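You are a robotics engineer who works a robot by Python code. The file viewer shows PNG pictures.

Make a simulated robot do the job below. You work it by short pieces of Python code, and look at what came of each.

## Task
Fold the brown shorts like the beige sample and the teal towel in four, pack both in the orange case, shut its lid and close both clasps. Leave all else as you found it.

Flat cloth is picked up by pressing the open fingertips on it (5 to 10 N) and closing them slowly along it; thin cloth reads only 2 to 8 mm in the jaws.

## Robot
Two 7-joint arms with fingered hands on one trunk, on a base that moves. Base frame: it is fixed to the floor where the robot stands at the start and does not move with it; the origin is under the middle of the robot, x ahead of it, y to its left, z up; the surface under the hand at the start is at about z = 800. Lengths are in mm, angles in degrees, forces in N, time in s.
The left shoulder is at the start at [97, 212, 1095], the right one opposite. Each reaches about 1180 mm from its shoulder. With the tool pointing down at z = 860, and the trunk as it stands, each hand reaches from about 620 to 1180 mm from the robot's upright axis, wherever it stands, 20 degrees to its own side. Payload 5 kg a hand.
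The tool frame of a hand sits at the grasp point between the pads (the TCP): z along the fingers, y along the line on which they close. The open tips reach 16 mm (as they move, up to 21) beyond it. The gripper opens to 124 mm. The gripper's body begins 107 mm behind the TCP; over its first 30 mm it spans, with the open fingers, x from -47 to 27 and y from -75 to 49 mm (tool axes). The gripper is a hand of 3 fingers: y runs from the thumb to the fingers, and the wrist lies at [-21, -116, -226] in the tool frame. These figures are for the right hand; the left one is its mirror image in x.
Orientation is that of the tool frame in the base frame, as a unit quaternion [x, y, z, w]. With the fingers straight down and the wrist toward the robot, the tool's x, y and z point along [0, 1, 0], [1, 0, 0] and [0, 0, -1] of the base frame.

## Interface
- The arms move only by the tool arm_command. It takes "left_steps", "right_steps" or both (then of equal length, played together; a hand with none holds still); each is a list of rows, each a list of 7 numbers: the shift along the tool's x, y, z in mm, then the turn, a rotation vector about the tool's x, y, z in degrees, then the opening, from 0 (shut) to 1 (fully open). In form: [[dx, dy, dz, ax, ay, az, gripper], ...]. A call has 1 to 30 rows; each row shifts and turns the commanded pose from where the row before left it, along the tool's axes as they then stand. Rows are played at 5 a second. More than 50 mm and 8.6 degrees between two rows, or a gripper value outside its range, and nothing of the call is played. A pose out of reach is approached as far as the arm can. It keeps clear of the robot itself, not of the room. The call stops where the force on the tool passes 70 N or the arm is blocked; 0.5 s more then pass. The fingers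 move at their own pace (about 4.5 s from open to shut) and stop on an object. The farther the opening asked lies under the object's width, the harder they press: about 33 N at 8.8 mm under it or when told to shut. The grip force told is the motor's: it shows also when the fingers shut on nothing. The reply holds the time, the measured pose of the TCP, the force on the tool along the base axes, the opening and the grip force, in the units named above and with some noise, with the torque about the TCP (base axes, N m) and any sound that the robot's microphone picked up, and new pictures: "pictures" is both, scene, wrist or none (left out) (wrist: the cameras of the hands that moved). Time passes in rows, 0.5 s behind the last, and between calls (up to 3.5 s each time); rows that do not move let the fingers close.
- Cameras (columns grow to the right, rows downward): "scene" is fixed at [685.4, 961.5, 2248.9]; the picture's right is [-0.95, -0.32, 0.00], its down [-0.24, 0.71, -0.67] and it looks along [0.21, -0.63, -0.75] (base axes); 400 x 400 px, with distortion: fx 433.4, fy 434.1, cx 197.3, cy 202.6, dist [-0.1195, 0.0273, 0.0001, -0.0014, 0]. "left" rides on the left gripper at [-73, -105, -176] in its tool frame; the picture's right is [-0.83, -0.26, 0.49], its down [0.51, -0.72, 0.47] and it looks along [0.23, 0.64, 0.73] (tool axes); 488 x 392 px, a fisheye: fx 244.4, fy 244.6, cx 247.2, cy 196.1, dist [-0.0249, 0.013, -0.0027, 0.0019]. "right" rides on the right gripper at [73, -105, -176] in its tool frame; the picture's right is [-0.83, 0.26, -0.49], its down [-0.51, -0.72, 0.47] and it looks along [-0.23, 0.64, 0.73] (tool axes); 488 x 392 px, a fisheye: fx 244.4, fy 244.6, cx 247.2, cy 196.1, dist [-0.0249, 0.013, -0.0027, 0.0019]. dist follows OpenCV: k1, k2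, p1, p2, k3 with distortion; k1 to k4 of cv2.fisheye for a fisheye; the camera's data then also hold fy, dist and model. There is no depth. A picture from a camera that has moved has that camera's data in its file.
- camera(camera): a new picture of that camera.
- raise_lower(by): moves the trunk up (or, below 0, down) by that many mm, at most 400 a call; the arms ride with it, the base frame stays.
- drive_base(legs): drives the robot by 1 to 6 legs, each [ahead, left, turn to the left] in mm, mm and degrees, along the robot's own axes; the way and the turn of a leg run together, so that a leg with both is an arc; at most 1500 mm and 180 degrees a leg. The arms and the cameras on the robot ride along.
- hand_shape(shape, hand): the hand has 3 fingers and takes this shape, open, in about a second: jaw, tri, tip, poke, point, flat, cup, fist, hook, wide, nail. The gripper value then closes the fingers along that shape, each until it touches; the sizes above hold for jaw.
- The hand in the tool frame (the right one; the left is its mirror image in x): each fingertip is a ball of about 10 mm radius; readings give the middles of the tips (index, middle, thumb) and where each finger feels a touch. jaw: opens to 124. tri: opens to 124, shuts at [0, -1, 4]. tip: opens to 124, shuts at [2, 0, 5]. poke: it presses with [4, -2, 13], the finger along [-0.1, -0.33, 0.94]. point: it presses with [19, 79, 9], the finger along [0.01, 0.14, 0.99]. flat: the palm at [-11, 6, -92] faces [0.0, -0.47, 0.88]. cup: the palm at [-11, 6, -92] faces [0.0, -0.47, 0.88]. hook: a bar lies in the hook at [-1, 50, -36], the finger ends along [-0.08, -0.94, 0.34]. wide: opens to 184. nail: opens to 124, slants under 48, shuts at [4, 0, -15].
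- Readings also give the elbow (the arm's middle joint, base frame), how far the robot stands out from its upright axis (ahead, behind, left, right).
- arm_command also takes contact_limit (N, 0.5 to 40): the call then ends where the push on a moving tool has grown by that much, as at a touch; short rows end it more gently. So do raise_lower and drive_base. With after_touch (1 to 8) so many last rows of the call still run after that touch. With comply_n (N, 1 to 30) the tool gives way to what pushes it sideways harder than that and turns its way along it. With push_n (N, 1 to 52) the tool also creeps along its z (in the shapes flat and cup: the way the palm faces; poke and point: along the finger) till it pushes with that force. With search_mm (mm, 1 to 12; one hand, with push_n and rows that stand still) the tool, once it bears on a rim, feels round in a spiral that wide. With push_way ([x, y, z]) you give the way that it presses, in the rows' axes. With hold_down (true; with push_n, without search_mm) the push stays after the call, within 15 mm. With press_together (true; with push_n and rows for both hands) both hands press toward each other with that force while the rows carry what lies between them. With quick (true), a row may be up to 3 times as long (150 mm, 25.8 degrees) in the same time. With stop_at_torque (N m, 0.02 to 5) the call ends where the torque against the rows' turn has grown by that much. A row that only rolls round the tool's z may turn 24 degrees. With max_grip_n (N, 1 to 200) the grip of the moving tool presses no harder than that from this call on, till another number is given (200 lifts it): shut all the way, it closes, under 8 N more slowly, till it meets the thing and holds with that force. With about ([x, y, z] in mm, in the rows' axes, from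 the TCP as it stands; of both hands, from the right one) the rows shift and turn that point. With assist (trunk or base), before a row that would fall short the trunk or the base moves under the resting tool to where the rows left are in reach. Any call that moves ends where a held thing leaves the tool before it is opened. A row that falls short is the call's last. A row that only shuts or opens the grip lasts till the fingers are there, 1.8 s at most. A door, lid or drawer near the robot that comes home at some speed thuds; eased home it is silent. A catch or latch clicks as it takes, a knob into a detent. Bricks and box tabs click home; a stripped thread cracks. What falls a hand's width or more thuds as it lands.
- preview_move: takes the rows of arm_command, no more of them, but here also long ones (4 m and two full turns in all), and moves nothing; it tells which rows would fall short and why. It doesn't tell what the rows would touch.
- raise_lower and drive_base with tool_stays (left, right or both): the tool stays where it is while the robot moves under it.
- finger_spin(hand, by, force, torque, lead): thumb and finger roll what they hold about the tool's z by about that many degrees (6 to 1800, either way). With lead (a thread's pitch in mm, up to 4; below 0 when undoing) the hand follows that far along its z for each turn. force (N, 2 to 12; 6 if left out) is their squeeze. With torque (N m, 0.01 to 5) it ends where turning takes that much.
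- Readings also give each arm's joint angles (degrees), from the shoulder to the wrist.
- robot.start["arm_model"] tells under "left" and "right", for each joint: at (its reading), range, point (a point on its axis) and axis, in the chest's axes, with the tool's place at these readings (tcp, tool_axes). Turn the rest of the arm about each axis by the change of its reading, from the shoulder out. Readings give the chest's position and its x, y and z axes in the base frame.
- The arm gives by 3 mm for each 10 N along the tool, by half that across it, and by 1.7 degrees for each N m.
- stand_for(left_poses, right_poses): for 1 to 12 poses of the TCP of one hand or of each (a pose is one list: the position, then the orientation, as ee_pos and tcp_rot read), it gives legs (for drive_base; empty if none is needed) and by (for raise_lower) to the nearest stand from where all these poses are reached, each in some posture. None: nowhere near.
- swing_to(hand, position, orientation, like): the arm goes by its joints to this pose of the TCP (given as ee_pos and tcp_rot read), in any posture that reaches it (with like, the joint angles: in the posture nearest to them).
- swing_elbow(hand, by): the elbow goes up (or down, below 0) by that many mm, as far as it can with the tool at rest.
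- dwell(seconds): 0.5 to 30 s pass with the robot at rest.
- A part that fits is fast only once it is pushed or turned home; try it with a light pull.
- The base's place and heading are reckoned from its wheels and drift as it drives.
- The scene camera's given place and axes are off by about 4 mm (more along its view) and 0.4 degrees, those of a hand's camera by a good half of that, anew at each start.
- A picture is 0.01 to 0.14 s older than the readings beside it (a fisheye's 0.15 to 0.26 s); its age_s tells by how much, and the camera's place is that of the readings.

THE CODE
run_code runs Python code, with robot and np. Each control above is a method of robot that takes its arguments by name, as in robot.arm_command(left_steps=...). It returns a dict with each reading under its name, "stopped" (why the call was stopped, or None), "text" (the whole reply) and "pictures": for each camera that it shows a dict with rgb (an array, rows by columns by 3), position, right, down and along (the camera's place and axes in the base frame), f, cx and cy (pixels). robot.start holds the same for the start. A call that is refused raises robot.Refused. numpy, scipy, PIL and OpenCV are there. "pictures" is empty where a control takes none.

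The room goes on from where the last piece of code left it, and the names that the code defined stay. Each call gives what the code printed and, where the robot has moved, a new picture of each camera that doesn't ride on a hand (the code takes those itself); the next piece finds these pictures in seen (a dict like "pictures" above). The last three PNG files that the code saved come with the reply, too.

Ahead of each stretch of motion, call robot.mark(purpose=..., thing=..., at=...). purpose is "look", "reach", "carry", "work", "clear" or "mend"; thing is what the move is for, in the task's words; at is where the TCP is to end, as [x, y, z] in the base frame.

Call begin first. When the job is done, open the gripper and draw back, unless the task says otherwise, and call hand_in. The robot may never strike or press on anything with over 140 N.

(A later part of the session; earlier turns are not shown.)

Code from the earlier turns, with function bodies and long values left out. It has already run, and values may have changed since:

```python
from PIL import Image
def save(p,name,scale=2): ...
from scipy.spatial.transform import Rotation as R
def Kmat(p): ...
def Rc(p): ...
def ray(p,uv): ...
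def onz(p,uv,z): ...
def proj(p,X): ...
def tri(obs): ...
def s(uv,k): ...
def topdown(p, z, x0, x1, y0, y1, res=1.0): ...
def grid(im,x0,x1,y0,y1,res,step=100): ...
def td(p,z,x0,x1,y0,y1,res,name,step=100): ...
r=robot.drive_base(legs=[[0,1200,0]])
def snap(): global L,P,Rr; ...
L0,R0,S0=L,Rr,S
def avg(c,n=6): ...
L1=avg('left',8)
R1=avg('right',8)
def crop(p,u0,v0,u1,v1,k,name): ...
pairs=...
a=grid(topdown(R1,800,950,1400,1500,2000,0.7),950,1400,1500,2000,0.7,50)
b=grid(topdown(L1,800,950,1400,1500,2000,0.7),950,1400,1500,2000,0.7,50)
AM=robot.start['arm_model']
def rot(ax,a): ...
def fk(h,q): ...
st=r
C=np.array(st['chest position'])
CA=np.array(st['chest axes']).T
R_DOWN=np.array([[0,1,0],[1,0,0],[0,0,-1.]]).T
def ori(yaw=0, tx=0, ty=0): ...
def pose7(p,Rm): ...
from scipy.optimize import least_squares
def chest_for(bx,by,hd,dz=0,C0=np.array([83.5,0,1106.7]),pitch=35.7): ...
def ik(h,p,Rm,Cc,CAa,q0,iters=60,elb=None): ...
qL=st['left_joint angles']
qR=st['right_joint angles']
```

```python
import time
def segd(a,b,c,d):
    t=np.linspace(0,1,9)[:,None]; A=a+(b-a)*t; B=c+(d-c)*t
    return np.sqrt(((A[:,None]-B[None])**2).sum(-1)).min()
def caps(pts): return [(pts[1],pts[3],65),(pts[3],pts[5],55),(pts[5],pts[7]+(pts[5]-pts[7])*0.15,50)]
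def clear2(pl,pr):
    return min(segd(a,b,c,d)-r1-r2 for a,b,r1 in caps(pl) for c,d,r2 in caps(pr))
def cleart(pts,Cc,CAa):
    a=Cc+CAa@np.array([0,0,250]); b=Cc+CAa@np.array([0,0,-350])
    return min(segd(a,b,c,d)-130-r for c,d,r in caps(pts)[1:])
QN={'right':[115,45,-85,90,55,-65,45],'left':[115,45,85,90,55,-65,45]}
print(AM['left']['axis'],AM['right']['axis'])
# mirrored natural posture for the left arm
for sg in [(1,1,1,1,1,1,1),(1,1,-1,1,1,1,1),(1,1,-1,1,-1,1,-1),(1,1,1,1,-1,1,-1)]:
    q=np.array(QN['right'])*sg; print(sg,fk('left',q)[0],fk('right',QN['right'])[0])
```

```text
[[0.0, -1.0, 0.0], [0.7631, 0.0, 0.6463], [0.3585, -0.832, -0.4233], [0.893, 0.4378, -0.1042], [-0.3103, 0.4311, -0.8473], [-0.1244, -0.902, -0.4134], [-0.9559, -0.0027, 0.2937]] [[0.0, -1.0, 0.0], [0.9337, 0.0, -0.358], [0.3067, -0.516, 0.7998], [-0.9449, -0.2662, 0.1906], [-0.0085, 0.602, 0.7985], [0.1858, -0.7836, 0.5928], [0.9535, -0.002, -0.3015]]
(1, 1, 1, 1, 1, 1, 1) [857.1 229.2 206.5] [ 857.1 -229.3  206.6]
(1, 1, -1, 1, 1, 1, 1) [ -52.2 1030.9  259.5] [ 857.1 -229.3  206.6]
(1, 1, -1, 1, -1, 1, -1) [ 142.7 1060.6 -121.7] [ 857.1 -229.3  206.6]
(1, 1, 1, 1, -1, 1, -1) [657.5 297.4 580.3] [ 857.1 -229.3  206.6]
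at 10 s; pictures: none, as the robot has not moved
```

```python
QN=[115,45,-85,90,55,-65,45]
def ev(bx,by,hd,dz,far,yawF,yawN,tilt,pitch=35.7,c0=83.5,verbose=False):
    Cc,CAa=chest_for(bx,by,hd,dz,np.array([c0,0,1106.7]),pitch)
    near='left' if far=='right' else 'right'
    q={'left':QN,'right':QN}; worst=1e9; err=0; ml=1e9
    for t in [0,0.5,1]:
        pF=np.array([1125+25*t,990+385*t,815+170*np.sin(np.pi*t)]); pN=np.array([700+25*t,890+605*t,815+280*np.sin(np.pi*t)])
        pts={}
        for h,p,yw in [(far,pF,yawF),(near,pN,yawN)]:
            q[h],e,pts[h]=ik(h,p,ori(yw,-tilt*t),Cc,CAa,q[h],40); err=max(err,e)
            rg=np.array(AM[h]['range']); ml=min(ml,(q[h]-rg[:,0]).min(),(rg[:,1]-q[h]).min())
            if verbose: print(t,h,q[h],round(e,1),pts[h][3])
        if err>3 and not verbose: return None
        worst=min(worst,clear2(pts['left'],pts['right']),cleart(pts['left'],Cc,CAa),cleart(pts['right'],Cc,CAa))
    return worst,ml
t0=time.time(); res=[]
for far in ['left','right']:
  for bx in [150,280]:
    for hd,by in ([(-15,1300),(-15,1450),(-30,1400),(-30,1550),(-45,1500),(-45,1650)] if far=='left' else [(15,1100),(15,950),(30,1000),(30,850),(45,900),(45,750)]):
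      for dz in [0,150]:
        for yF,yN in ([(0,0),(-30,0),(-30,30)] if far=='left' else [(0,0),(30,0),(30,-30)]):
            o=ev(bx,by,hd,dz,far,yF,yN,30)
            if o: res.append((round(o[0]),round(o[1]),far,bx,by,hd,dz,yF,yN))
res.sort(reverse=True); print(time.time()-t0,len(res))
for x in res[:40]: print(x)
```

```text
2.2741498947143555 49
(173, 19, 'left', 280, 1650, -45, 150, -30, 30)
(154, 16, 'right', 280, 900, 45, 150, 30, -30)
(147, 8, 'left', 280, 1650, -45, 150, 0, 0)
(147, 8, 'left', 280, 1650, -45, 150, -30, 0)
(138, 16, 'right', 150, 900, 45, 0, 30, -30)
(137, 6, 'left', 280, 1550, -30, 150, -30, 30)
(120, 19, 'right', 150, 1000, 30, 0, 30, -30)
(119, 3, 'right', 280, 1000, 30, 150, 30, -30)
(116, 10, 'right', 280, 900, 45, 150, 30, 0)
(116, 3, 'left', 150, 1500, -45, 150, -30, 30)
(115, 10, 'right', 280, 900, 45, 150, 0, 0)
(108, 5, 'left', 150, 1450, -15, 0, -30, 30)
(103, 3, 'left', 150, 1500, -45, 150, -30, 0)
(102, 3, 'left', 150, 1500, -45, 150, 0, 0)
(101, 17, 'right', 150, 1100, 15, 0, 30, -30)
(98, 13, 'left', 280, 1650, -45, 0, -30, 30)
(88, 3, 'left', 280, 1500, -45, 150, -30, 30)
(87, 12, 'left', 280, 1550, -30, 0, -30, 30)
(83, 4, 'left', 150, 1400, -30, 150, -30, 30)
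(79, 11, 'right', 150, 900, 45, 0, 30, 0)
(76, 3, 'right', 280, 850, 30, 0, 30, -30)
(72, 3, 'left', 150, 1500, -45, 0, -30, 30)
(71, 10, 'left', 280, 1650, -45, 0, -30, 0)
(71, 3, 'left', 150, 1400, -30, 150, 0, 0)
(70, 12, 'right', 280, 900, 45, 0, 30, -30)
(67, 10, 'left', 280, 1650, -45, 0, 0, 0)
(64, 3, 'left', 150, 1400, -30, 150, -30, 0)
(62, 4, 'left', 280, 1450, -15, 0, -30, 30)
(61, 12, 'right', 150, 1000, 30, 0, 30, 0)
(58, 9, 'right', 280, 1000, 30, 0, 30, -30)
(55, 4, 'left', 150, 1400, -30, 0, -30, 30)
(52, 4, 'left', 150, 1450, -15, 0, -30, 0)
(51, 12, 'right', 150, 1000, 30, 0, 0, 0)
(47, 3, 'left', 280, 1550, -30, 0, -30, 0)
(43, 3, 'left', 280, 1550, -30, 0, 0, 0)
(42, 10, 'right', 150, 1100, 15, 0, 30, 0)
(37, 8, 'left', 150, 1300, -15, 0, -30, 30)
(37, 3, 'left', 280, 1400, -30, 150, -30, 30)
(34, 8, 'left', 150, 1300, -15, 150, -30, 30)
(33, 10, 'right', 150, 1100, 15, 0, 0, 0)
at 10 s; pictures: none, as the robot has not moved
```

```python
RG=np.array(AM['right']['range']); 
def ik2(h,p,Rm,Cc,CAa,q0,n=12):
    q,e,pts=ik(h,p,Rm,Cc,CAa,q0,50)
    if e>3: return q,e,pts
    def cost(q): return (1/(q-RG[:,0]+1)**2+1/(RG[:,1]-q+1)**2).sum()+ 2/(abs(q[1]-90)+3)**2
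    for i in range(n):
        t,Rt,P_,axs=fk(h,q); J=np.r_[np.cross(axs,t-P_).T,200*axs.T]; nv=np.linalg.svd(J)[2][-1]
        best=None
        for sgn in (1,-1):
            qq=q+sgn*5*nv
            if (qq>RG[:,0]+2).all() and (qq<RG[:,1]-2).all() and cost(qq)<cost(q)-1e-5: best=qq
        if best is None: break
        q,e,pts=ik(h,p,Rm,Cc,CAa,best,8)
    return q,e,pts
def evp(stand,paths,verbose=False,dz=0):
    Cc,CAa=chest_for(*stand,dz); q={'left':QN,'right':QN}; worst=1e9; ml=1e9
    for k in range(len(paths['left'])):
        pts={}
        for h in q:
            p,o=paths[h][k]; q[h],e,pts[h]=ik2(h,p,o,Cc,CAa,q[h])
            if verbose: print(k,h,q[h],round(e,1),pts[h][3])
            elif e>3: return None
            ml=min(ml,(q[h]-RG[:,0]).min(),(RG[:,1]-q[h]).min())
        worst=min(worst,clear2(pts['left'],pts['right']),cleart(pts['left'],Cc,CAa),cleart(pts['right'],Cc,CAa))
    return round(worst),round(ml)
def fold1(far,yF,yN,tilt):
    near='left' if far=='right' else 'right'; ts=[0,0.5,1]
    return {far:[(np.array([1125+25*t,995+370*t,815+170*np.sin(np.pi*t)]),ori(yF,-tilt*t)) for t in ts],
            near:[(np.array([700+25*t,890+605*t,815+280*np.sin(np.pi*t)]),ori(yN,-tilt*t)) for t in ts]}
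t0=time.time(); res=[]
for far in ['left','right']:
  for bx in [120,200]:
    for hd,by in ([(-15,1350),(-15,1450),(-25,1400),(-25,1500),(-35,1500),(-35,1600)] if far=='left' else [(15,1100),(15,1200),(25,1000),(25,1100),(35,1000),(35,900)]):
        for yF,yN in ([(-20,20),(-35,35),(-20,45),(-45,60)] if far=='left' else [(20,-20),(35,-35),(45,-20),(60,-45)]):
            o=evp((bx,by,hd),fold1(far,yF,yN,40))
            if o: res.append((min(o[0]/6,o[1]),o,far,bx,by,hd,yF,yN))
res.sort(reverse=True); print(time.time()-t0,len(res))
for x in res[:25]: print(x)
def fold2(yw,tilt):
    ts=[0,0.5,1]
    return {h:[(np.array([1135-500*t,y+25*t,818+230*np.sin(np.pi*t)]),ori(sg*yw,0,-tilt*t)) for t in ts] for h,y,sg in [('left',1345,-1),('right',1205,1)]}
for stand in [(0,1300,-3),(60,1300,-3),(120,1300,-3),(200,1300,-3),(120,1450,-15)]:
    print(stand,[evp(stand,fold2(yw,tl)) for yw in (20,40,60) for tl in (0,30)])
```

```text
3.8535983562469482 61
(22, (145, 22), 'left', 200, 1600, -35, -45, 60)
(20.5, (123, 21), 'left', 200, 1600, -35, -20, 45)
(20, (123, 20), 'left', 200, 1500, -25, -45, 60)
(20.0, (120, 20), 'left', 200, 1450, -15, -45, 60)
(18, (116, 18), 'right', 200, 1000, 25, 35, -35)
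(17, (109, 17), 'right', 200, 1000, 35, 60, -45)
(16.666666666666668, (100, 19), 'left', 200, 1600, -35, -35, 35)
(16.5, (99, 17), 'left', 200, 1450, -15, -20, 45)
(16.333333333333332, (98, 18), 'left', 200, 1500, -25, -20, 45)
(15.333333333333334, (92, 16), 'right', 200, 1000, 35, 35, -35)
(14.333333333333334, (86, 15), 'right', 200, 1000, 25, 45, -20)
(14.0, (84, 15), 'right', 200, 1000, 25, 20, -20)
(13.0, (78, 16), 'left', 200, 1500, -25, -35, 35)
(13.0, (78, 14), 'left', 200, 1450, -15, -35, 35)
(12.666666666666666, (76, 16), 'left', 200, 1600, -35, -20, 20)
(12.666666666666666, (76, 14), 'right', 200, 1100, 25, 60, -45)
(12.333333333333334, (74, 13), 'left', 200, 1350, -15, -45, 60)
(12, (84, 12), 'right', 200, 1100, 15, 60, -45)
(12, (82, 12), 'right', 120, 1100, 25, 35, -35)
(11.0, (66, 11), 'left', 200, 1350, -15, -20, 45)
(10.666666666666666, (64, 12), 'right', 200, 1100, 25, 35, -35)
(10.166666666666666, (61, 12), 'right', 200, 1000, 35, 45, -20)
(10, (97, 10), 'left', 200, 1500, -35, -45, 60)
(10, (83, 10), 'right', 200, 1100, 15, 35, -35)
(10, (75, 10), 'left', 200, 1500, -35, -20, 45)
(0, 1300, -3) [None, None, None, None, None, None]
(60, 1300, -3) [(58, 3), None, (67, 6), None, None, None]
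(120, 1300, -3) [None, None, None, None, None, None]
(200, 1300, -3) [None, None, None, None, None, None]
(120, 1450, -15) [None, None, None, None, None, None]
at 10 s; pictures: none, as the robot has not moved
```

```python
_cf=chest_for
for dz,pitch,c0 in [(0,35.7,83.5),(150,35.7,83.5),(150,18,45),(250,5,15),(250,35.7,83.5)]:
    chest_for=lambda bx,by,hd,_dz=0: _cf(bx,by,hd,dz,np.array([c0,0,1106.7]),pitch)
    print(dz,pitch)
    for bx in (200,280):
        print('  f1',bx,[evp((bx,by,hd),fold1('left',-35,50,40)) for by,hd in [(1350,-15),(1450,-15),(1500,-25)]])
    for bx in (100,200,280):
        print('  f2',bx,[evp((bx,1300,-3),fold2(yw,tl)) for yw in (25,45) for tl in (0,30)])
chest_for=_cf
```

```text
0 35.7
  f1 200 [(70, 11), (108, 18), (108, 19)]
  f1 280 [(11, 9), (80, 9), (73, 14)]
  f2 100 [None, None, None, None]
  f2 200 [None, None, None, None]
  f2 280 [None, None, None, None]
150 35.7
  f1 200 [(29, 10), (77, 10), (80, 17)]
  f1 280 [None, None, (69, 6)]
  f2 100 [(60, 5), None, (69, 8), None]
  f2 200 [None, None, None, None]
  f2 280 [None, None, None, None]
150 18
  f1 200 [(27, 14), None, None]
  f1 280 [(26, 4), (80, 4), (93, 10)]
  f2 100 [(60, 10), (60, 6), None, None]
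  f2 200 [None, None, None, None]
  f2 280 [None, None, None, None]
250 5
  f1 200 [None, None, None]
  f1 280 [(8, 6), None, None]
  f2 100 [None, None, None, None]
  f2 200 [(60, 11), (60, 12), (69, 13), (69, 11)]
  f2 280 [(60, 4), (41, 8), (69, 6), (69, 7)]
250 35.7
  f1 200 [(-4, 9), None, (149, 7)]
  f1 280 [None, None, (159, 4)]
  f2 100 [(60, 13), (60, 13), None, None]
  f2 200 [(60, 4), (60, 7), (69, 6), (69, 6)]
  f2 280 [None, None, None, (69, 3)]
at 10 s; pictures: none, as the robot has not moved
```

```python
from scipy.spatial.transform import Slerp
from scipy.interpolate import CubicSpline
ST=dict(r)
def upd(r,show=True):
    global ST
    ST=dict(ST); ST.update({k:v for k,v in r.items() if k!='pictures'})
    if show:
        print('t',r.get('time_s'),'stopped',r.get('stopped'),'base',r.get('robot x, y, heading'),'chest',r.get('chest position'))
        for h in ('left','right'):
            if h+'_ee_pos' in r: print(' ',h,r[h+'_ee_pos'],'F',r[h+'_contact_force'],'open',r[h+'_opening'],'grip',r[h+'_grasp_force'],'q',r[h+'_joint angles'])
        known=('time_s','left_','right_','trunk travel','robot x','stands out','chest ')
        for l in r['text'].split('\n'):
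            if not l.startswith(known) or 'touch' in l or 'mean' in l: print('  |',l)
    return r
def cur(h): return np.array(ST[h+'_ee_pos'],float),R.from_quat(ST[h+'_tcp_rot']).as_matrix()
def leg_to(x,y,hd):
    x0,y0,h0=ST['robot x, y, heading']; th=np.radians(hd-h0); D=np.array([x-x0,y-y0,0.])
    d=rot([0,0,1],-np.radians(h0)-th/2)@D/(np.sinc(th/2/np.pi)); return [float(d[0]),float(d[1]),float(hd-h0)]
def rows_from(p0,R0_,poses,grips):
    rows=[];p=np.array(p0,float);Rm=R0_
    for (pp,RR),g in zip(poses,grips):
        rows.append([*map(float,Rm.T@(np.array(pp)-p)),*map(float,np.degrees(R.from_matrix(Rm.T@RR).as_rotvec())),float(np.clip(g,0,1))]); p=np.array(pp,float);Rm=RR
    return rows
def ease(n,a=0.2):
    t=(np.arange(n)+0.5)/n; v=np.minimum(1,np.minimum(t,1-t)/a+0.15); return np.cumsum(v)/v.sum()
def path(start,wps,n):
    ps=np.array([start[0]]+[w[0] for w in wps],float); Rs=R.from_matrix(np.array([start[1]]+[w[1] for w in wps]))
    d=np.maximum(np.linalg.norm(np.diff(ps,axis=0),axis=1),np.degrees((Rs[:-1].inv()*Rs[1:]).magnitude())*5.5)+1e-3
    u=np.r_[0,np.cumsum(d)]/d.sum(); u[-1]=1
    from scipy.interpolate import PchipInterpolator
    f=PchipInterpolator(u,ps); sl=Slerp(u,Rs); ss=np.clip(ease(n),0,1)
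    return [(f(x),sl(x).as_matrix()) for x in ss],d.sum()
def plan(W,G=None,n=None,speed=36):
    # W: hand -> list of (pos,R); G: hand -> end opening (0..1)
    G=G or {}
    if n is None: n=int(np.clip(np.ceil(max(path(cur(h),W[h],5)[1] for h in W)/speed)+1,2,90))
    out={}
    for h in W:
        ps,_=path(cur(h),W[h],n); g0=GR[h]; g1=G.get(h,g0)
        out[h+'_steps']=rows_from(*cur(h),ps,g0+(g1-g0)*np.minimum(1,(np.arange(n)+1)/(0.8*n)))
    return out
GR={'left':1.0,'right':1.0}
def play(rows,show=True,**kw):
    n=len(next(iter(rows.values()))); r=None
    for i in range(0,n,30):
        r=robot.arm_command(**{k:v[i:i+30] for k,v in rows.items()},**kw); upd(r,show and (i+30>=n or bool(r['stopped'])))
        for k,v in rows.items(): GR[k.split('_')[0]]=v[i:i+30][-1][6]
        if r['stopped']: break
    return r
def prev(rows):
    n=len(next(iter(rows.values())))
    o=robot.preview_move(**{k:v[:30] for k,v in rows.items()}); print(n,'rows;',o['text']); return o
robot.mark(purpose="reach",thing="brown shorts",at=[700,890,950])
r=upd(robot.drive_base(legs=[leg_to(200,1470,-20)]))
L2=avg('left',4);R2=avg('right',4)
save(L2,'left.png'); save(R2,'right.png')
```

```text
t 14.2 stopped None base [200.9, 1475.9, -19.9] chest [278.0, 1449.0, 1106.5]
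  left [861.4, 1677.7, 1400.6] F [0.2, -0.1, -0.1] open 123.5 grip 0.0 q [40.3, 123.7, 37.9, 96.4, 117.6, -87.3, 25.8]
  right [883.5, 1047.6, 1410.9] F [-0.1, 0.0, 0.6] open 123.8 grip 0.1 q [159.0, 31.1, -71.9, 71.0, 81.6, -104.5, 38.0]
at 14 s; pictures: scene, left.png, right.png
```

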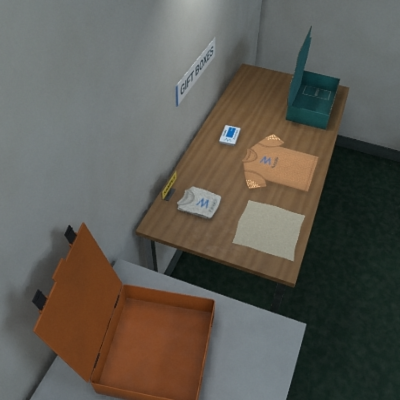

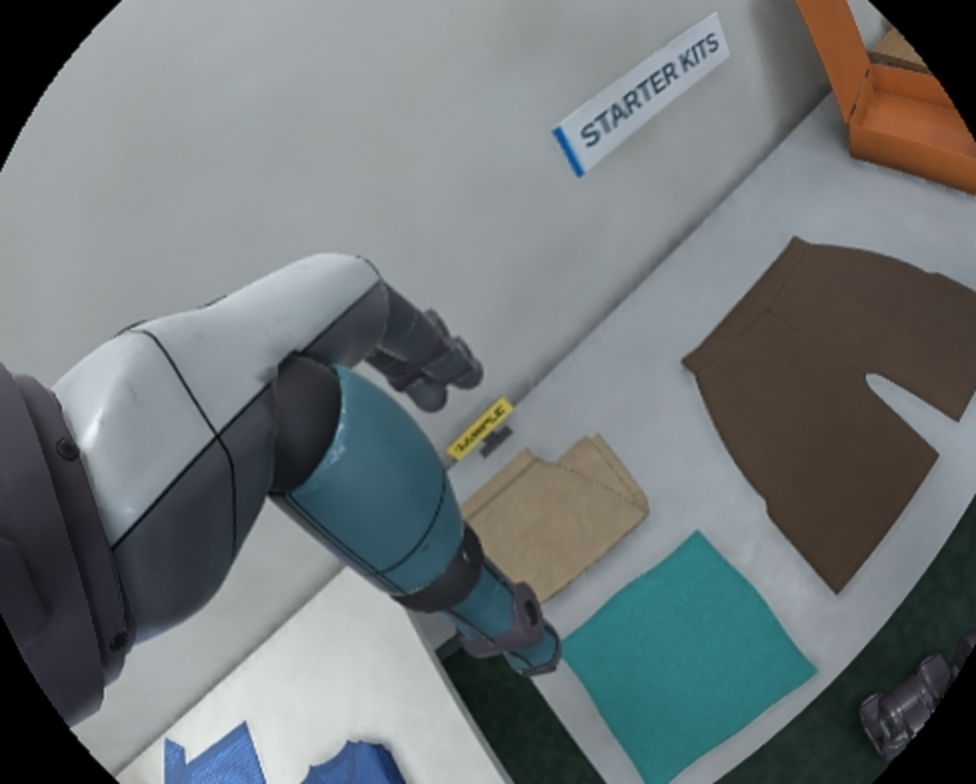

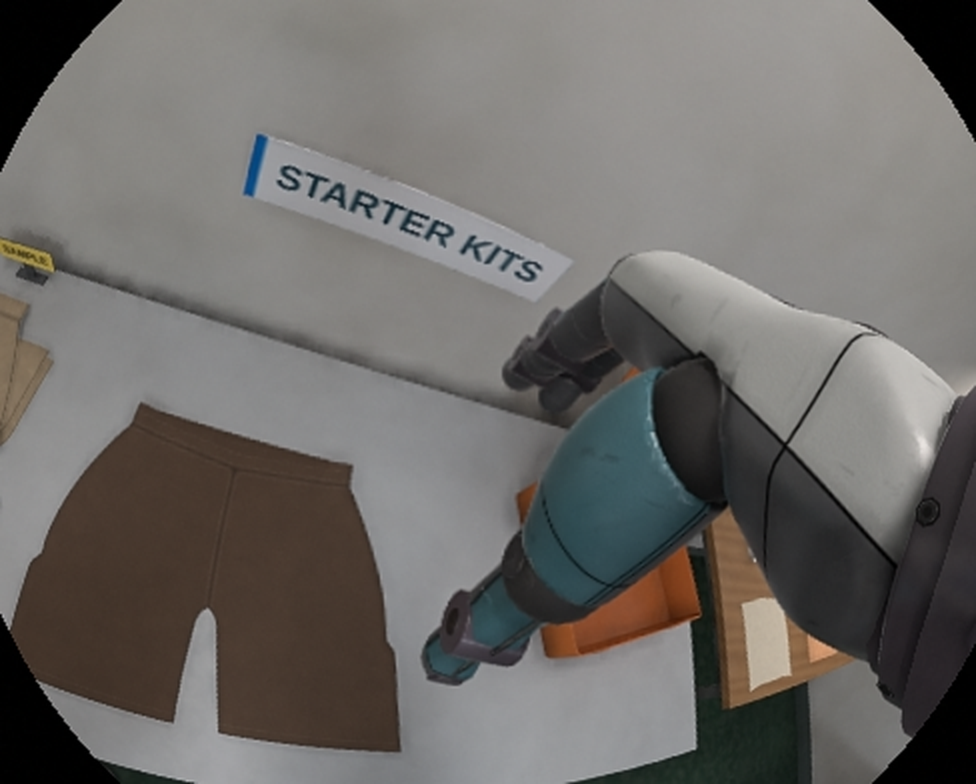

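```python
for k,uv in dict(hemR=(400,751),waistR=(352,465),waistL=(141,402),hemRi=(219,733),hemLi=(173,722),crotch=(208,607)).items(): print(k,onz(R2,s(uv,2),802))
for k,uv in dict(waistR=(795,236),waistL=(682,361),hemRi=(960,421),hemLi=(938,455),hemL=(837,594),crotch=(868,375)).items(): print('L',k,onz(L2,s(uv,2),802))
rows=plan({'right':[([695,900,910],ori(50))]},{'right':0.45}); prev(rows)
Cc=np.array(ST['chest position']);CAa=np.array(ST['chest axes']).T
q,e,pts=ik2('left',[1125,1000,910],ori(-35),Cc,CAa,QN); print(q,e,pts)
qs=q
```

```text
hemR [[649.2 881.1 802. ]]
waistR [[1138.7  978.7  802. ]]
waistL [[1159.6 1372.7  802. ]]
hemRi [[ 662.3 1164.9  802. ]]
hemLi [[ 667.5 1235.1  802. ]]
crotch [[ 855.9 1191.2  802. ]]
L waistR [[1154.2  967.7  802. ]]
L waistL [[1175.8 1359.4  802. ]]
L hemRi [[ 676.6 1154.3  802. ]]
L hemLi [[ 684.  1231.8  802. ]]
L hemL [[ 696.4 1510.4  802. ]]
L crotch [[ 866.5 1182.3  802. ]]
17 rows; every row is in reach
right fingertips at the last pose, as now bent (base frame): [[733.0, 960.0, 906.0], [753.0, 945.0, 905.0], [649.0, 844.0, 908.0]]
[124.6   1.6 -79.8  44.8  63.8 -63.8  30.9] 0.14237504541533266 [[ 337.  1563.6 1094.8]
 [ 365.7 1642.4 1094.8]
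 [ 501.9 1597.1 1091.9]
 [ 808.6 1457.9 1091.8]
 [ 905.  1348.9 1102.3]
 [1042.2 1084.  1135.5]
 [1069.3 1064.9 1091.6]
 [1124.9 1000.   910. ]]
at 14 s; pictures: scene
```

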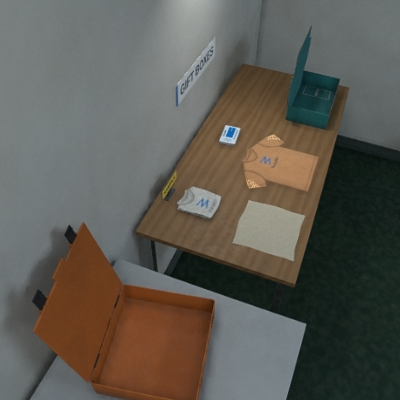

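```python
def simswing(h,q1):
    q0=np.array(ST[h+'_joint angles'])
    for t in np.linspace(0,1,9):
        p,Rt,pts,_=fk(h,q0+(q1-q0)*t); print(round(t,2),Cc+CAa@p,'elbow',Cc+CAa@pts[3],'z',(CAa@Rt)[:,2].round(1))
for tgt in ([1125,1000,910],[980,1400,1180]):
    q,e,pts=ik2('left',tgt,ori(-35),Cc,CAa,QN); print(q,e); simswing('left',q)
rows=plan({'left':[([1125,1000,910],ori(-35))],'right':[([690,900,910],ori(50))]},{'left':0.45,'right':0.45}); o=prev(rows)
```

```text
[124.6   1.6 -79.8  44.8  63.8 -63.8  30.9] 0.14237504541533266
0.0 [ 861.1 1677.6 1400.8] elbow [ 503.1 2002.9 1379.9] z [ 0. -0. -1.]
0.12 [ 941.3 1831.5 1333.9] elbow [ 509.1 2068.4 1262.4] z [ 0.  -0.3 -1. ]
0.25 [1022.7 1908.5 1199.5] elbow [ 546.2 2084.7 1138.8] z [-0.  -0.5 -0.9]
0.38 [1105.6 1877.4 1044. ] elbow [ 610.2 2050.3 1031.9] z [-0.1 -0.6 -0.8]
0.5 [1175.  1745.2  915.6] elbow [ 688.8 1970.6  960.7] z [-0.2 -0.7 -0.7]
0.62 [1211.5 1550.   841.8] elbow [ 764.3 1856.9  935.8] z [-0.3 -0.6 -0.7]
0.75 [1207.5 1340.1  823.6] elbow [ 818.1 1723.5  957.3] z [-0.4 -0.4 -0.8]
0.88 [1173.1 1152.2  849.1] elbow [ 835.4 1585.9 1015.1] z [-0.3 -0.2 -0.9]
1.0 [1124.9 1000.   910. ] elbow [ 808.6 1457.9 1091.8] z [ 0. -0. -1.]
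[140.5  49.8 -70.4 101.9  83.1 -88.9  37.4] 0.06956800459847079
0.0 [ 861.1 1677.6 1400.8] elbow [ 503.1 2002.9 1379.9] z [ 0. -0. -1.]
0.12 [ 878.5 1778.9 1358.5] elbow [ 483.6 2056.4 1306.5] z [-0.  -0.1 -1. ]
0.25 [ 901.1 1833.5 1294. ] elbow [ 490.6 2086.3 1226.9] z [-0.  -0.3 -1. ]
0.38 [ 932.1 1834.8 1226.3] elbow [ 523.3 2091.5 1154.4] z [-0.1 -0.3 -0.9]
0.5 [ 966.5 1786.8 1173.4] elbow [ 576.3 2073.4 1101.2] z [-0.1 -0.4 -0.9]
0.62 [ 994.4 1702.2 1145.3] elbow [ 640.4 2035.2 1076.4] z [-0.2 -0.4 -0.9]
0.75 [1006.7 1598.2 1142.3] elbow [ 704.1 1982.2 1084.5] z [-0.2 -0.3 -0.9]
0.88 [1000.4 1492.6 1156.9] elbow [ 755.6 1920.3 1124.8] z [-0.1 -0.2 -1. ]
1.0 [ 980. 1400. 1180.] elbow [ 784.7 1855.1 1191.5] z [ 0. -0. -1.]
26 rows; left hand would fall short: row 17, 18, 19, 20, 21, 22, 23, 24, 25, 26 (row 17: joint 2 at its end (1 is at the shoulder); short by 17.0 mm and 0.0 degrees; another posture of the arm reaches the last pose; with assist the robot looks for a place from which the rows are in reach)
left fingertips at the last pose, as now bent (base frame): [[1178.0, 952.0, 905.0], [1193.0, 973.0, 904.0], [1066.0, 1041.0, 907.0]]
right fingertips at the last pose, as now bent (base frame): [[729.0, 961.0, 906.0], [748.0, 945.0, 905.0], [644.0, 845.0, 908.0]]
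at 14 s; pictures: scene
```

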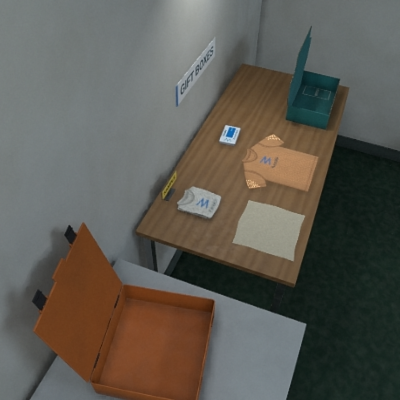

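```python
robot.mark(purpose="reach",thing="brown shorts",at=[1125,1000,910])
r=upd(robot.swing_to(hand='left',position=[980,1400,1180],orientation=R.from_matrix(ori(-35)).as_quat().tolist(),like=[float(x) for x in q]))
L3=avg('left',3)
rows=plan({'left':[([1125,1000,900],ori(-35))],'right':[([685,900,900],ori(50))]},{'left':0.45,'right':0.45}); o=prev(rows)
if 'every row is in reach' in o['text']:
    r=play(rows)
    L4=avg('left',4);R4=avg('right',4)
    save(L3,'a.png');save(L4,'left.png'); save(R4,'right.png')
    print(ST['left_fingertips'],ST['right_fingertips'])
```

```text
Traceback (most recent call last):
  File "code14", line 3, in <module>
    r=upd(robot.swing_to(hand='left',position=[980,1400,1180],orientation=R.from_matrix(ori(-35)).as_quat().tolist(),like=[float(x) for x in q]))
          ~~~~~~~~~~~~~~^^^^^^^^^^^^^^^^^^^^^^^^^^^^^^^^^^^^^^^^^^^^^^^^^^^^^^^^^^^^^^^^^^^^^^^^^^^^^^^^^^^^^^^^^^^^^^^^^^^^^^^^^^^^^^^^^^^^^^^^
Refused: it found no way there; nothing moved
at 14 s; pictures: scene
```

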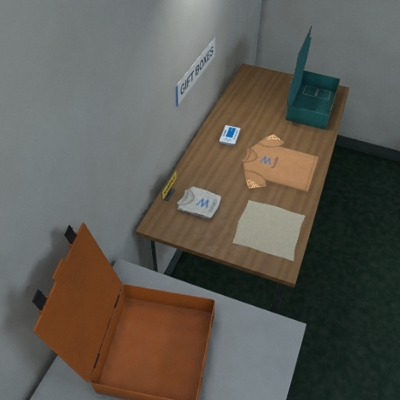

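```python
def dev(h,q1):
    q0=np.array(ST[h+'_joint angles']); ps=np.array([Cc+CAa@fk(h,q0+(q1-q0)*t)[0] for t in np.linspace(0,1,21)])
    a,b=ps[0],ps[-1]; t=np.clip((ps-a)@(b-a)/((b-a)@(b-a)),0,1)
    return round(np.linalg.norm(ps-(a+t[:,None]*(b-a)),axis=1).max()),round(min(a[2],b[2])-ps[:,2].min())
for tgt in ([980,1400,1180],[980,1500,1100],[980,1600,1100],[950,1600,1050],[1000,1650,1100],[1000,1500,1000],[950,1450,1000]):
    for q0 in ([115,45,-85,90,55,-65,45],[90,70,-30,100,90,-70,30],[70,80,-10,100,100,-70,30]):
        q,e,pts=ik('left',tgt,ori(-30),Cc,CAa,q0); print(tgt,q,round(e,1),dev('left',q))
```

```text
[980, 1400, 1180] [140.7  49.2 -70.5 102.6  80.8 -91.   42.6] 0.0 (262, 42)
[980, 1400, 1180] [ 124.    42.   -46.4  102.6   69.4 -105.3   38.7] 0.1 (278, 57)
[980, 1400, 1180] [ 121.5   40.1  -42.5  102.6   67.  -107.9   37.7] 0.2 (282, 60)
[980, 1500, 1100] [135.   63.5 -71.7 111.7  80.8 -84.1  38.1] 0.0 (234, 4)
[980, 1500, 1100] [112.3  55.8 -41.5 111.7  71.8 -98.4  34.7] 0.1 (237, 10)
[980, 1500, 1100] [ 108.6   53.1  -35.8  111.7   69.3 -102.    33.4] 0.2 (240, 13)
[980, 1600, 1100] [134.8  73.9 -70.7 112.1  85.2 -82.5  28.8] 0.2 (207, 0)
[980, 1600, 1100] [107.2  66.7 -35.7 112.1  77.8 -94.8  27. ] 0.0 (195, 0)
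[980, 1600, 1100] [102.2  63.4 -28.3 112.1  75.1 -99.   26. ] 0.0 (196, 1)
[950, 1600, 1050] [131.2  78.1 -71.8 119.4  83.1 -78.4  32.2] 0.3 (193, 0)
[950, 1600, 1050] [ 99.8  71.9 -34.7 119.3  77.8 -89.   30.4] 0.1 (173, 0)
[950, 1600, 1050] [ 93.1  67.9 -25.3 119.4  75.3 -93.8  29.3] 0.3 (172, 0)
[1000, 1650, 1100] [134.5  77.1 -70.6 108.4  87.  -81.5  22.1] 0.4 (198, 0)
[1000, 1650, 1100] [105.   70.5 -33.9 108.3  79.8 -92.5  20.7] 0.0 (181, 0)
[1000, 1650, 1100] [ 99.5  67.1 -25.5 108.4  77.  -96.7  19.9] 0.3 (180, 0)
[1000, 1500, 1000] [127.5  65.8 -75.4 113.7  74.3 -75.3  38.9] 0.0 (236, 0)
[1000, 1500, 1000] [102.4  58.8 -43.1 113.7  66.6 -89.   34.1] 0.1 (233, 0)
[1000, 1500, 1000] [ 97.7  55.8 -36.3 113.7  64.1 -92.8  32.3] 0.1 (235, 0)
[950, 1450, 1000] [127.8  62.3 -75.1 119.8  71.9 -78.9  48.1] 0.0 (239, 0)
[950, 1450, 1000] [104.   55.  -45.2 119.8  64.6 -93.1  42.4] 0.0 (242, 1)
[950, 1450, 1000] [ 99.6  52.2 -39.  119.8  62.3 -96.9  40.6] 0.3 (245, 2)
at 14 s; pictures: none, as the robot has not moved
```

```python
tgt=[975,1620,1070]
q,e,pts=ik('left',tgt,ori(-30),Cc,CAa,[90,70,-30,100,90,-70,30]); print(q,dev('left',q))
r=upd(robot.swing_to(hand='left',position=tgt,orientation=R.from_matrix(ori(-30)).as_quat().tolist(),like=[float(x) for x in q]))
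L3=avg('left',4); save(L3,'a.png')
rows=plan({'left':[([1125,1000,900],ori(-35))],'right':[([685,900,900],ori(50))]},{'left':0.45,'right':0.45}); o=prev(rows)
if 'every row is in reach' in o['text']:
    r=play(rows)
    L4=avg('left',4);R4=avg('right',4)
    save(L4,'left.png'); save(R4,'right.png')
    print(ST['left_fingertips'],ST['right_fingertips'])
```

```text
[102.   71.2 -34.6 114.4  78.7 -90.2  26.1] (177, 0)
t 18.7 stopped None base [201.0, 1476.0, -19.9] chest [277.8, 1449.0, 1106.7]
  left [975.2, 1620.1, 1069.8] F [0.6, 0.1, -0.4] open 123.5 grip 0.0 q [105.7, 72.9, -39.6, 114.4, 79.8, -88.0, 26.6]
  right [883.3, 1047.5, 1411.0] F [-0.3, 0.5, 0.1] open 123.8 grip 0.0 q [159.0, 31.1, -71.9, 71.0, 81.6, -104.5, 38.0]
20 rows; every row is in reach
left fingertips at the last pose, as now bent (base frame): [[1176.0, 951.0, 896.0], [1191.0, 972.0, 895.0], [1065.0, 1041.0, 898.0]]
right fingertips at the last pose, as now bent (base frame): [[725.0, 959.0, 896.0], [744.0, 944.0, 895.0], [640.0, 844.0, 898.0]]
t 23.2 stopped None base [201.0, 1475.9, -19.9] chest [277.9, 1448.8, 1106.8]
  left [1123.5, 999.3, 899.8] F [0.5, -0.4, 0.3] open 55.1 grip 0.1 q [117.5, -0.3, -62.8, 45.2, 48.6, -69.2, 26.6]
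  right [685.7, 898.4, 899.6] F [0.1, -0.1, -0.1] open 55.8 grip 0.0 q [108.7, 77.6, -66.7, 107.1, 113.2, -69.7, -44.2]
  | left joints allow a turn about the tool's z of: [40.0, -50.0]
  | right joints allow a turn about the tool's z of: [190.0, -140.0]
[[-8.4, 37.6, 5.4], [15.1, 37.7, 5.9], [-0.5, -38.9, 4.1]] [[8.5, 37.5, 4.6], [-15.4, 38.0, 3.9], [-0.1, -38.9, 3.1]]
at 23 s; pictures: scene, a.png, left.png, right.png
```

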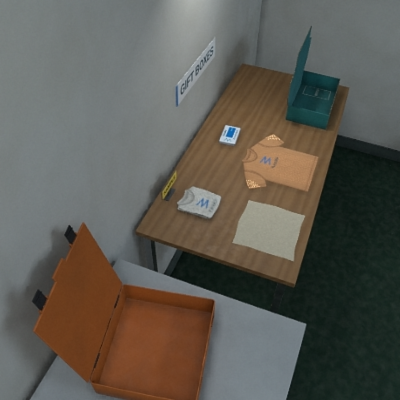

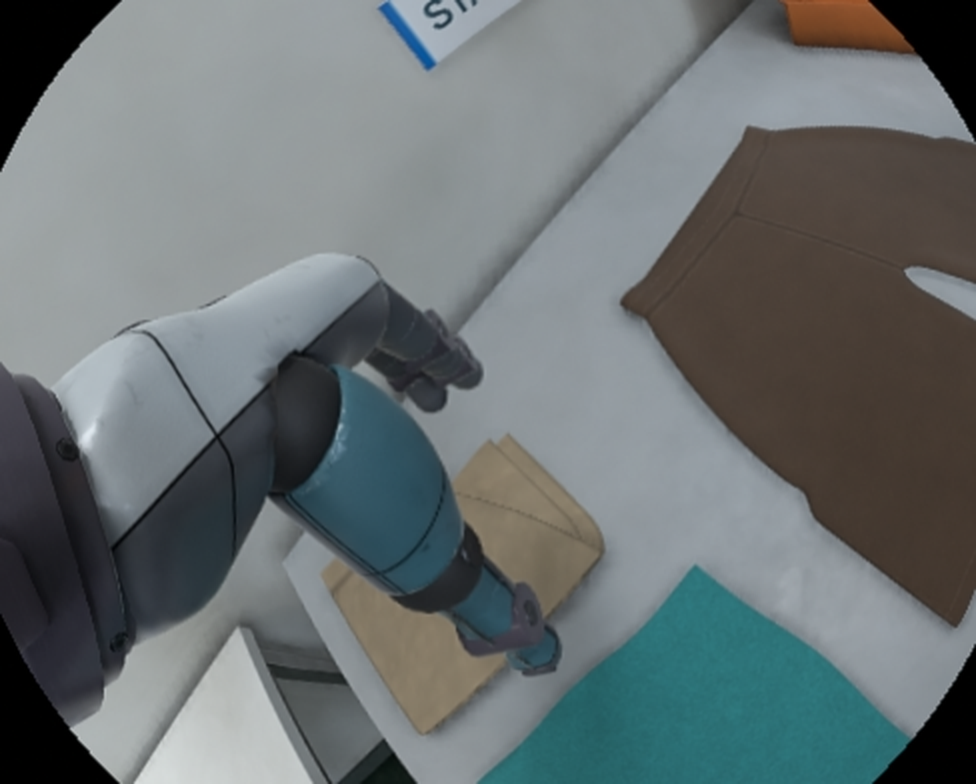

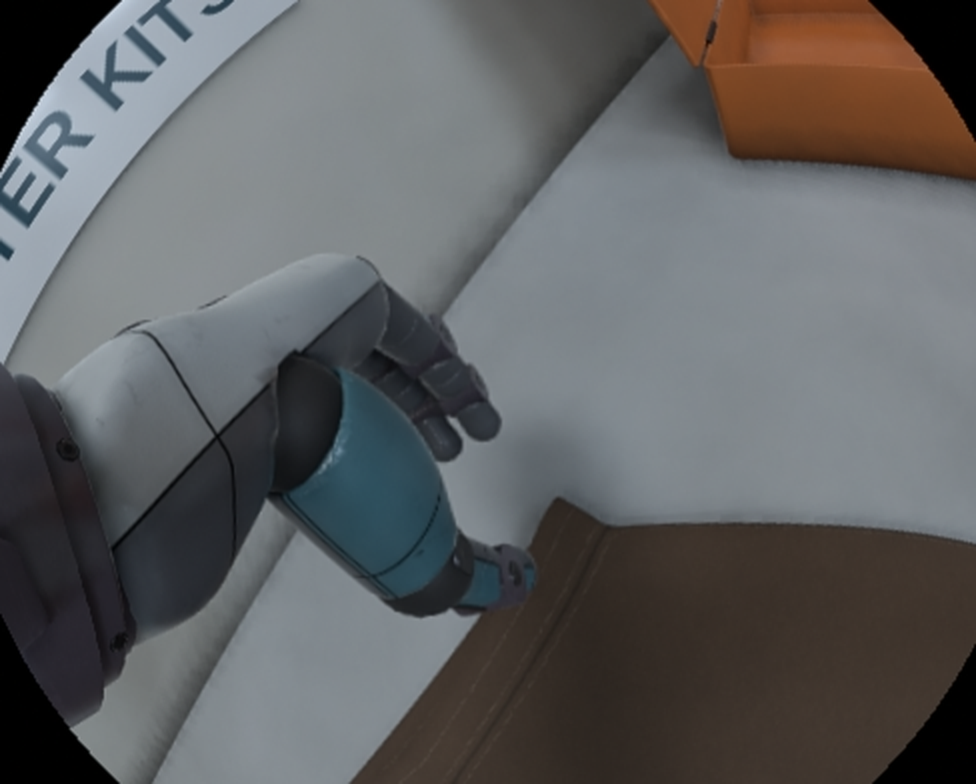

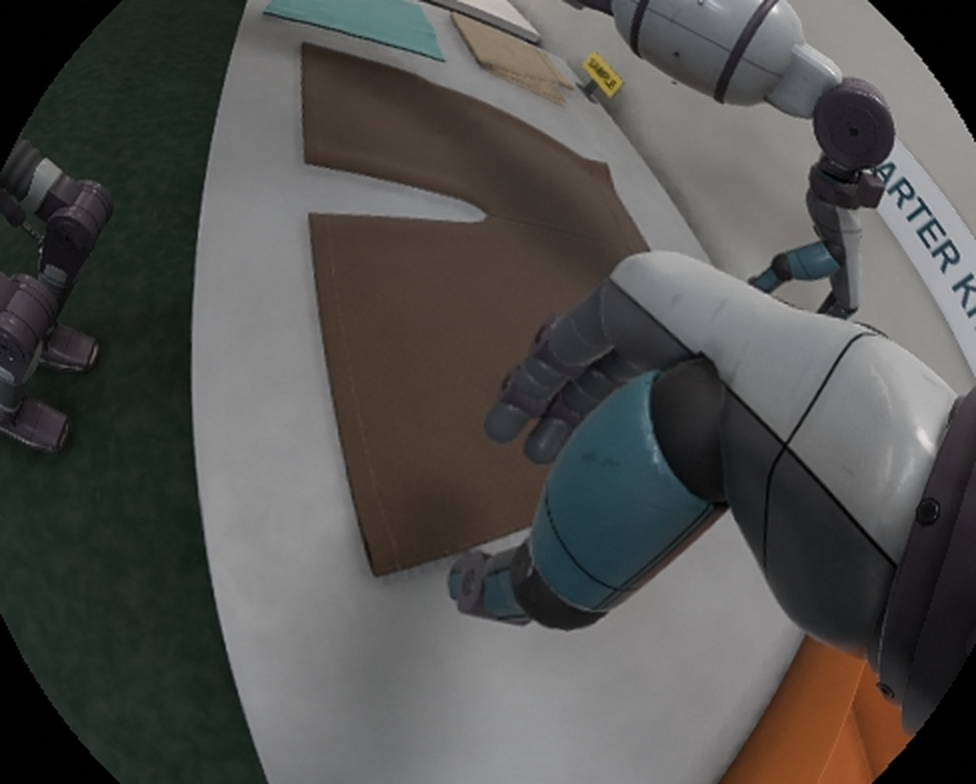

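```python
OBS=[('left',L2,dict(waistR=(795,236),waistL=(682,361),hemRi=(960,421),hemLi=(938,455),hemL=(837,594),crotch=(868,375),tFR=(698,531),tNR=(817,671))),
('right',R2,dict(hemR=(400,751),waistR=(352,465),waistL=(141,402),hemRi=(219,733),hemLi=(173,722),crotch=(208,607))),
('left',L3,dict(waistR=(748,126),waistL=(621,302),crotch=(905,272),hemL=(957,625),tFR=(696,565))),
('left',L4,dict(waistR=(558,497))),
('right',R4,dict(hemR=(376,576),hemRi=(309,213),hemLi=(305,162),hemL=(302,42),crotch=(487,215),waistL=(608,163),tFR=(445,61),tNR=(265,11)))]
def corr(p,rv,dt=np.zeros(3)):
    q=dict(p); M=R.from_rotvec(np.radians(rv)).as_matrix()@Rc(p); q['right'],q['down'],q['along']=M; q['position']=np.array(p['position'])+Rc(p).T@dt; return q
names=sorted({k for o in OBS for k in o[2]})
x0=np.r_[np.zeros(12),802,np.concatenate([next(onz(p,s(d[k],2),802)[0,:2] for h,p,d in OBS if k in d) for k in names])]
def resid(x):
    out=[]
    for h,p,d in OBS:
        o=0 if h=='left' else 6; q=corr(p,x[o:o+3],x[o+3:o+6])
        for k,uv in d.items():
            i=names.index(k); out+=list((proj(q,[x[13+2*i],x[14+2*i],x[12]])[0]-s(uv,2))/0.8)
    return np.r_[out,x[0:3]/0.5,x[6:9]/0.5,x[3:6]/3,x[9:12]/3]
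sol=least_squares(resid,x0); x=sol.x
np.set_printoptions(precision=2); print(x[:13],np.abs(sol.fun).max(),sol.fun.std()); np.set_printoptions(precision=1)
PT={k:x[13+2*i:15+2*i] for i,k in enumerate(names)}; print(PT)
CAL={'left':(x[0:3],x[3:6]),'right':(x[6:9],x[9:12])}
print(onz(corr(L4,*CAL['left']),s((558,497),2),x[12]),onz(corr(R4,*CAL['right']),s((376,576),2),x[12]))
# check fingertips in the pictures
for h,p in (('left',L4),('right',R4)):
    t,Rm=cur(h); print(h,proj(corr(p,*CAL[h]),t+np.array(ST[h+'_fingertips'])@Rm.T)*2+0.5)
```

```text
[  0.22  -0.23  -0.42   3.4    0.2   -4.14   0.33  -0.05  -0.24   0.73  -2.75   3.97 809.42] 2.4933066649245106 0.7992895731070069
{'crotch': array([ 856. , 1190.9]), 'hemL': array([ 685.7, 1513.7]), 'hemLi': array([ 671. , 1235.3]), 'hemR': array([653.3, 885.7]), 'hemRi': array([ 666.4, 1163.8]), 'tFR': array([ 928.9, 1580.4]), 'tNR': array([ 631.9, 1615.3]), 'waistL': array([1161. , 1366.5]), 'waistR': array([1138.8,  979.1])}
[[1139.1  979.2  809.4]] [[653.5 885.8 809.4]]
left [[484.9 423. ]
 [447.7 445.8]
 [514.9 568.7]]
right [[495.7 428. ]
 [536.8 449.9]
 [466.5 580.8]]
at 23 s; pictures: none, as the robot has not moved
```

```python
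def cam(h,n=3): return corr(avg(h,n),*CAL[h])
def tiltx(Rm,a): return Rm@rot([1,0,0],np.radians(a))
robot.mark(purpose="reach",thing="brown shorts",at=[691,928,822])
oL=tiltx(ori(-35),-0.9); oR=tiltx(ori(50),-0.9)
print('thumb vs finger z',(oL@np.array([0,-38,0]))[2],(oL@np.array([0,38,0]))[2])
rows=plan({'left':[([1093,1017,836],oL)],'right':[([691,928,836],oR)]},speed=16)
r=play(rows)
still=lambda n,g:[[0,0,0,0,0,0,g]]*n
r=play({'left_steps':still(8,0.45),'right_steps':still(8,0.45)},push_n=7)
print(r['text'])
L=cam('left');Rr=cam('right');save(L,'left.png'); save(Rr,'right.png')
```

```text
thumb vs finger z -0.5968780578491857 0.5968780578491857
t 24.8 stopped None base [201.0, 1475.9, -19.9] chest [278.1, 1448.7, 1105.9]
  left [1093.2, 1016.9, 836.3] F [-0.2, -0.4, -0.3] open 55.1 grip 0.1 q [110.8, 5.1, -64.4, 58.4, 43.5, -69.5, 33.9]
  right [690.4, 928.6, 836.2] F [0.3, 0.3, 0.3] open 55.8 grip 0.1 q [105.7, 77.1, -71.3, 109.8, 111.3, -61.7, -44.7]
  | left joints allow a turn about the tool's z of: [60.0, -70.0]
  | right joints allow a turn about the tool's z of: [180.0, -150.0]
t 26.9 stopped None base [201.0, 1476.0, -19.9] chest [277.9, 1449.1, 1106.0]
  left [1093.3, 1017.5, 814.5] F [1.0, -0.4, 3.3] open 55.4 grip 0.0 q [109.4, 5.0, -64.6, 57.9, 42.6, -68.2, 34.0]
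  right [690.8, 929.2, 816.1] F [0.7, 0.0, 2.4] open 55.8 grip 0.1 q [103.9, 76.9, -71.7, 109.6, 110.6, -60.0, -45.7]
  | left_mean force: [0.41, -0.38, 0.58]
  | right_mean force: [0.38, 0.39, 0.51]
  | left joints allow a turn about the tool's z of: [60.0, -70.0]
  | right joints allow a turn about the tool's z of: [180.0, -150.0]
time_s: 26.9
left_ee_pos: [1093.3, 1017.5, 814.5]
left_tcp_rot: [0.887, 0.463, 0.005, 0.007]
left_contact_force: [1.0, -0.4, 3.3]
left_mean force: [0.41, -0.38, 0.58]
left_wrist_torque: [0.06, 0.09, -0.02]
left_opening: 55.4
left_grasp_force: 0.0
left_shape: jaw
left_fingertips: [[-8.4, 37.6, 5.4], [15.1, 37.7, 5.9], [0.0, -38.7, 2.5]]
left_joint angles: [109.4, 5.0, -64.6, 57.9, 42.6, -68.2, 34.0]
left_elbow: [805.0, 1491.9, 974.0]
right_ee_pos: [690.8, 929.2, 816.1]
right_tcp_rot: [0.34, 0.94, 0.008, 0.003]
right_contact_force: [0.7, 0.0, 2.4]
right_mean force: [0.38, 0.39, 0.51]
right_wrist_torque: [-0.11, 0.09, 0.02]
right_opening: 55.8
right_grasp_force: 0.1
right_shape: jaw
right_fingertips: [[8.5, 37.5, 4.6], [-15.4, 38.0, 3.9], [-0.1, -38.9, 3.1]]
right_joint angles: [103.9, 76.9, -71.7, 109.6, 110.6, -60.0, -45.7]
right_elbow: [190.9, 767.0, 1052.1]
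left joints allow a turn about the tool's z of: [60.0, -70.0]
right joints allow a turn about the tool's z of: [180.0, -150.0]
trunk travel left (down, up): [-284.0, 280.0]
robot x, y, heading: [201.0, 1476.0, -19.9]
stands out: [1080.0, 300.0, 310.0, 750.0]
chest position: [277.9, 1449.1, 1106.0]
chest axes: [[0.7626, -0.278, -0.5841], [0.3424, 0.9396, -0.0001], [0.5488, -0.1999, 0.8117]]
at 27 s; pictures: scene, left.png, right.png
```

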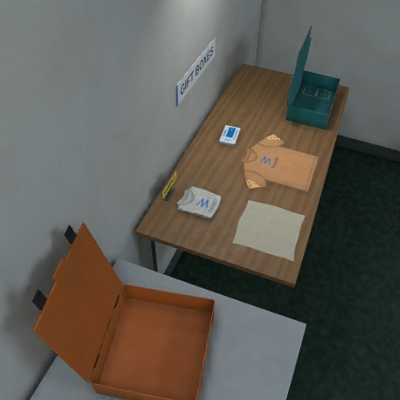

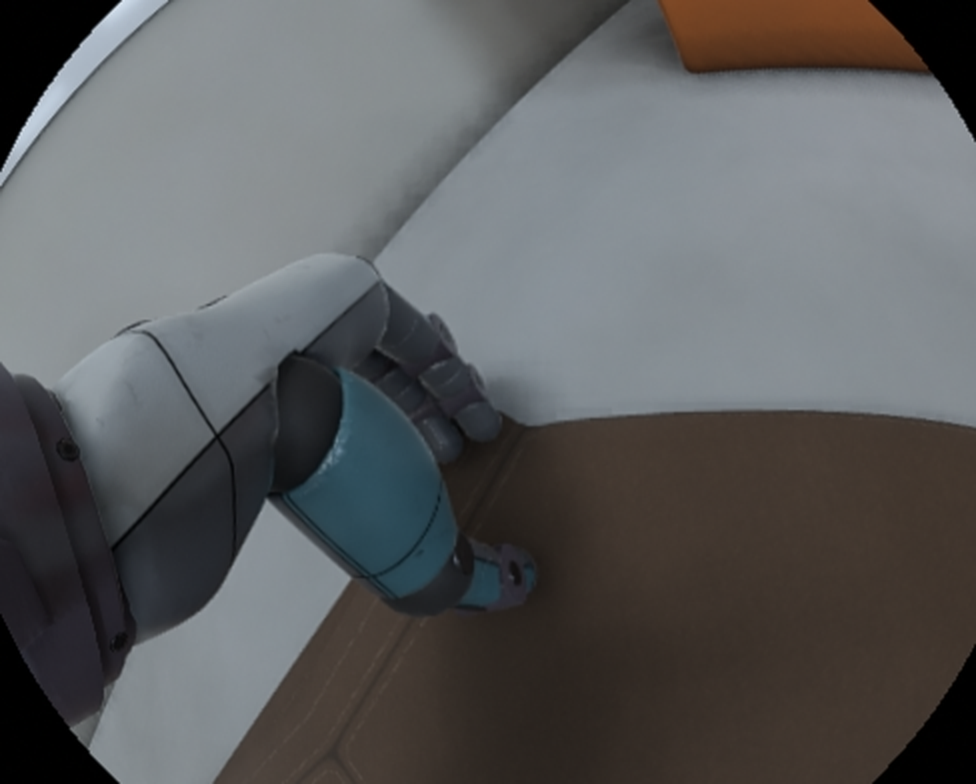

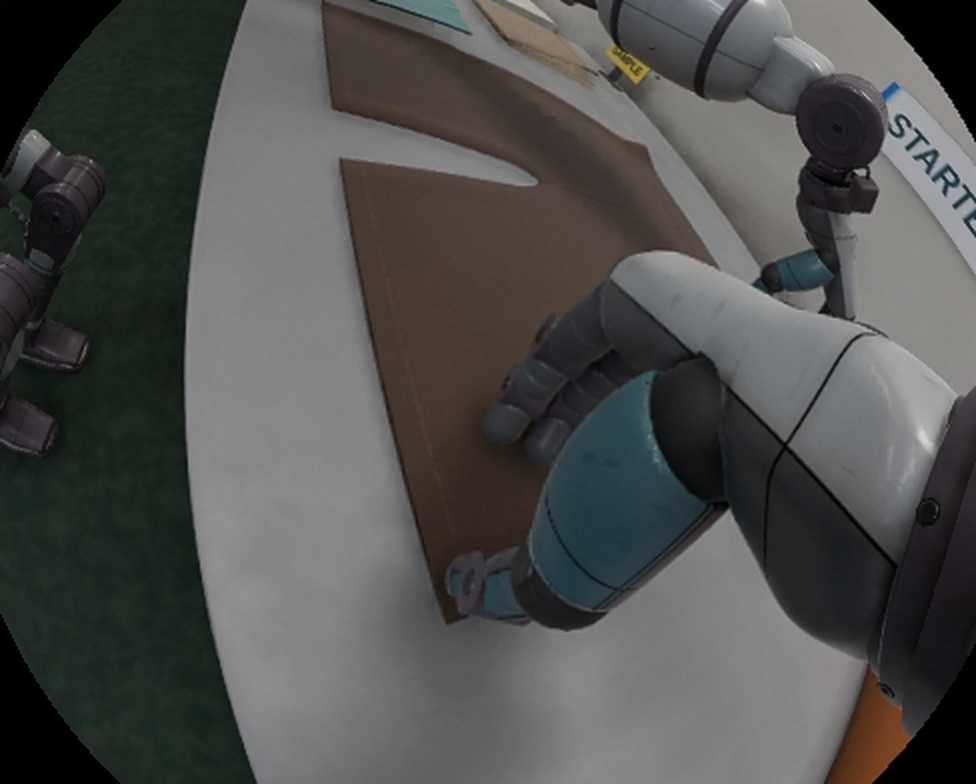

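```python
robot.mark(purpose="work",thing="brown shorts",at=[708,949,814])
def pinch_rows(g0,sgn,pre=4,n=14,post=3,frac=1.0):
    rows=still(pre,g0); dy=sgn*frac*(g0*124-3)/2/n
    rows=rows+[[0,dy,0,0,0,0,g0*(1-(i+1)/n)] for i in range(n)]+still(post,0)
    return rows
r=play({'left_steps':pinch_rows(0.45,-1),'right_steps':pinch_rows(0.45,1)},push_n=7)
print(ST['left_fingertips'],ST['right_fingertips'])
L=cam('left');Rr=cam('right');save(L,'left.png'); save(Rr,'right.png')
```

```text
t 31.7 stopped None base [201.0, 1476.0, -19.9] chest [276.9, 1449.7, 1106.1]
  left [1071.7, 1032.8, 813.3] F [1.4, -0.2, 8.9] open 2.9 grip 32.9 q [107.5, 8.1, -64.5, 65.4, 41.1, -70.7, 37.0]
  right [708.3, 950.1, 815.3] F [0.4, -1.0, 7.9] open 7.9 grip 32.6 q [103.8, 74.4, -71.3, 109.8, 108.4, -59.3, -42.6]
  | left_mean force: [1.01, -0.83, 8.87]
  | right_mean force: [0.22, -1.12, 8.01]
  | left joints allow a turn about the tool's z of: [70.0, -80.0]
  | right joints allow a turn about the tool's z of: [180.0, -150.0]
[[-8.5, 10.5, 4.0], [15.1, 6.6, 1.8], [0.1, 0.2, -1.4]] [[10.4, 13.7, 3.6], [-15.5, 13.0, 4.3], [3.0, -6.8, 0.7]]
at 32 s; pictures: scene, left.png, right.png
```

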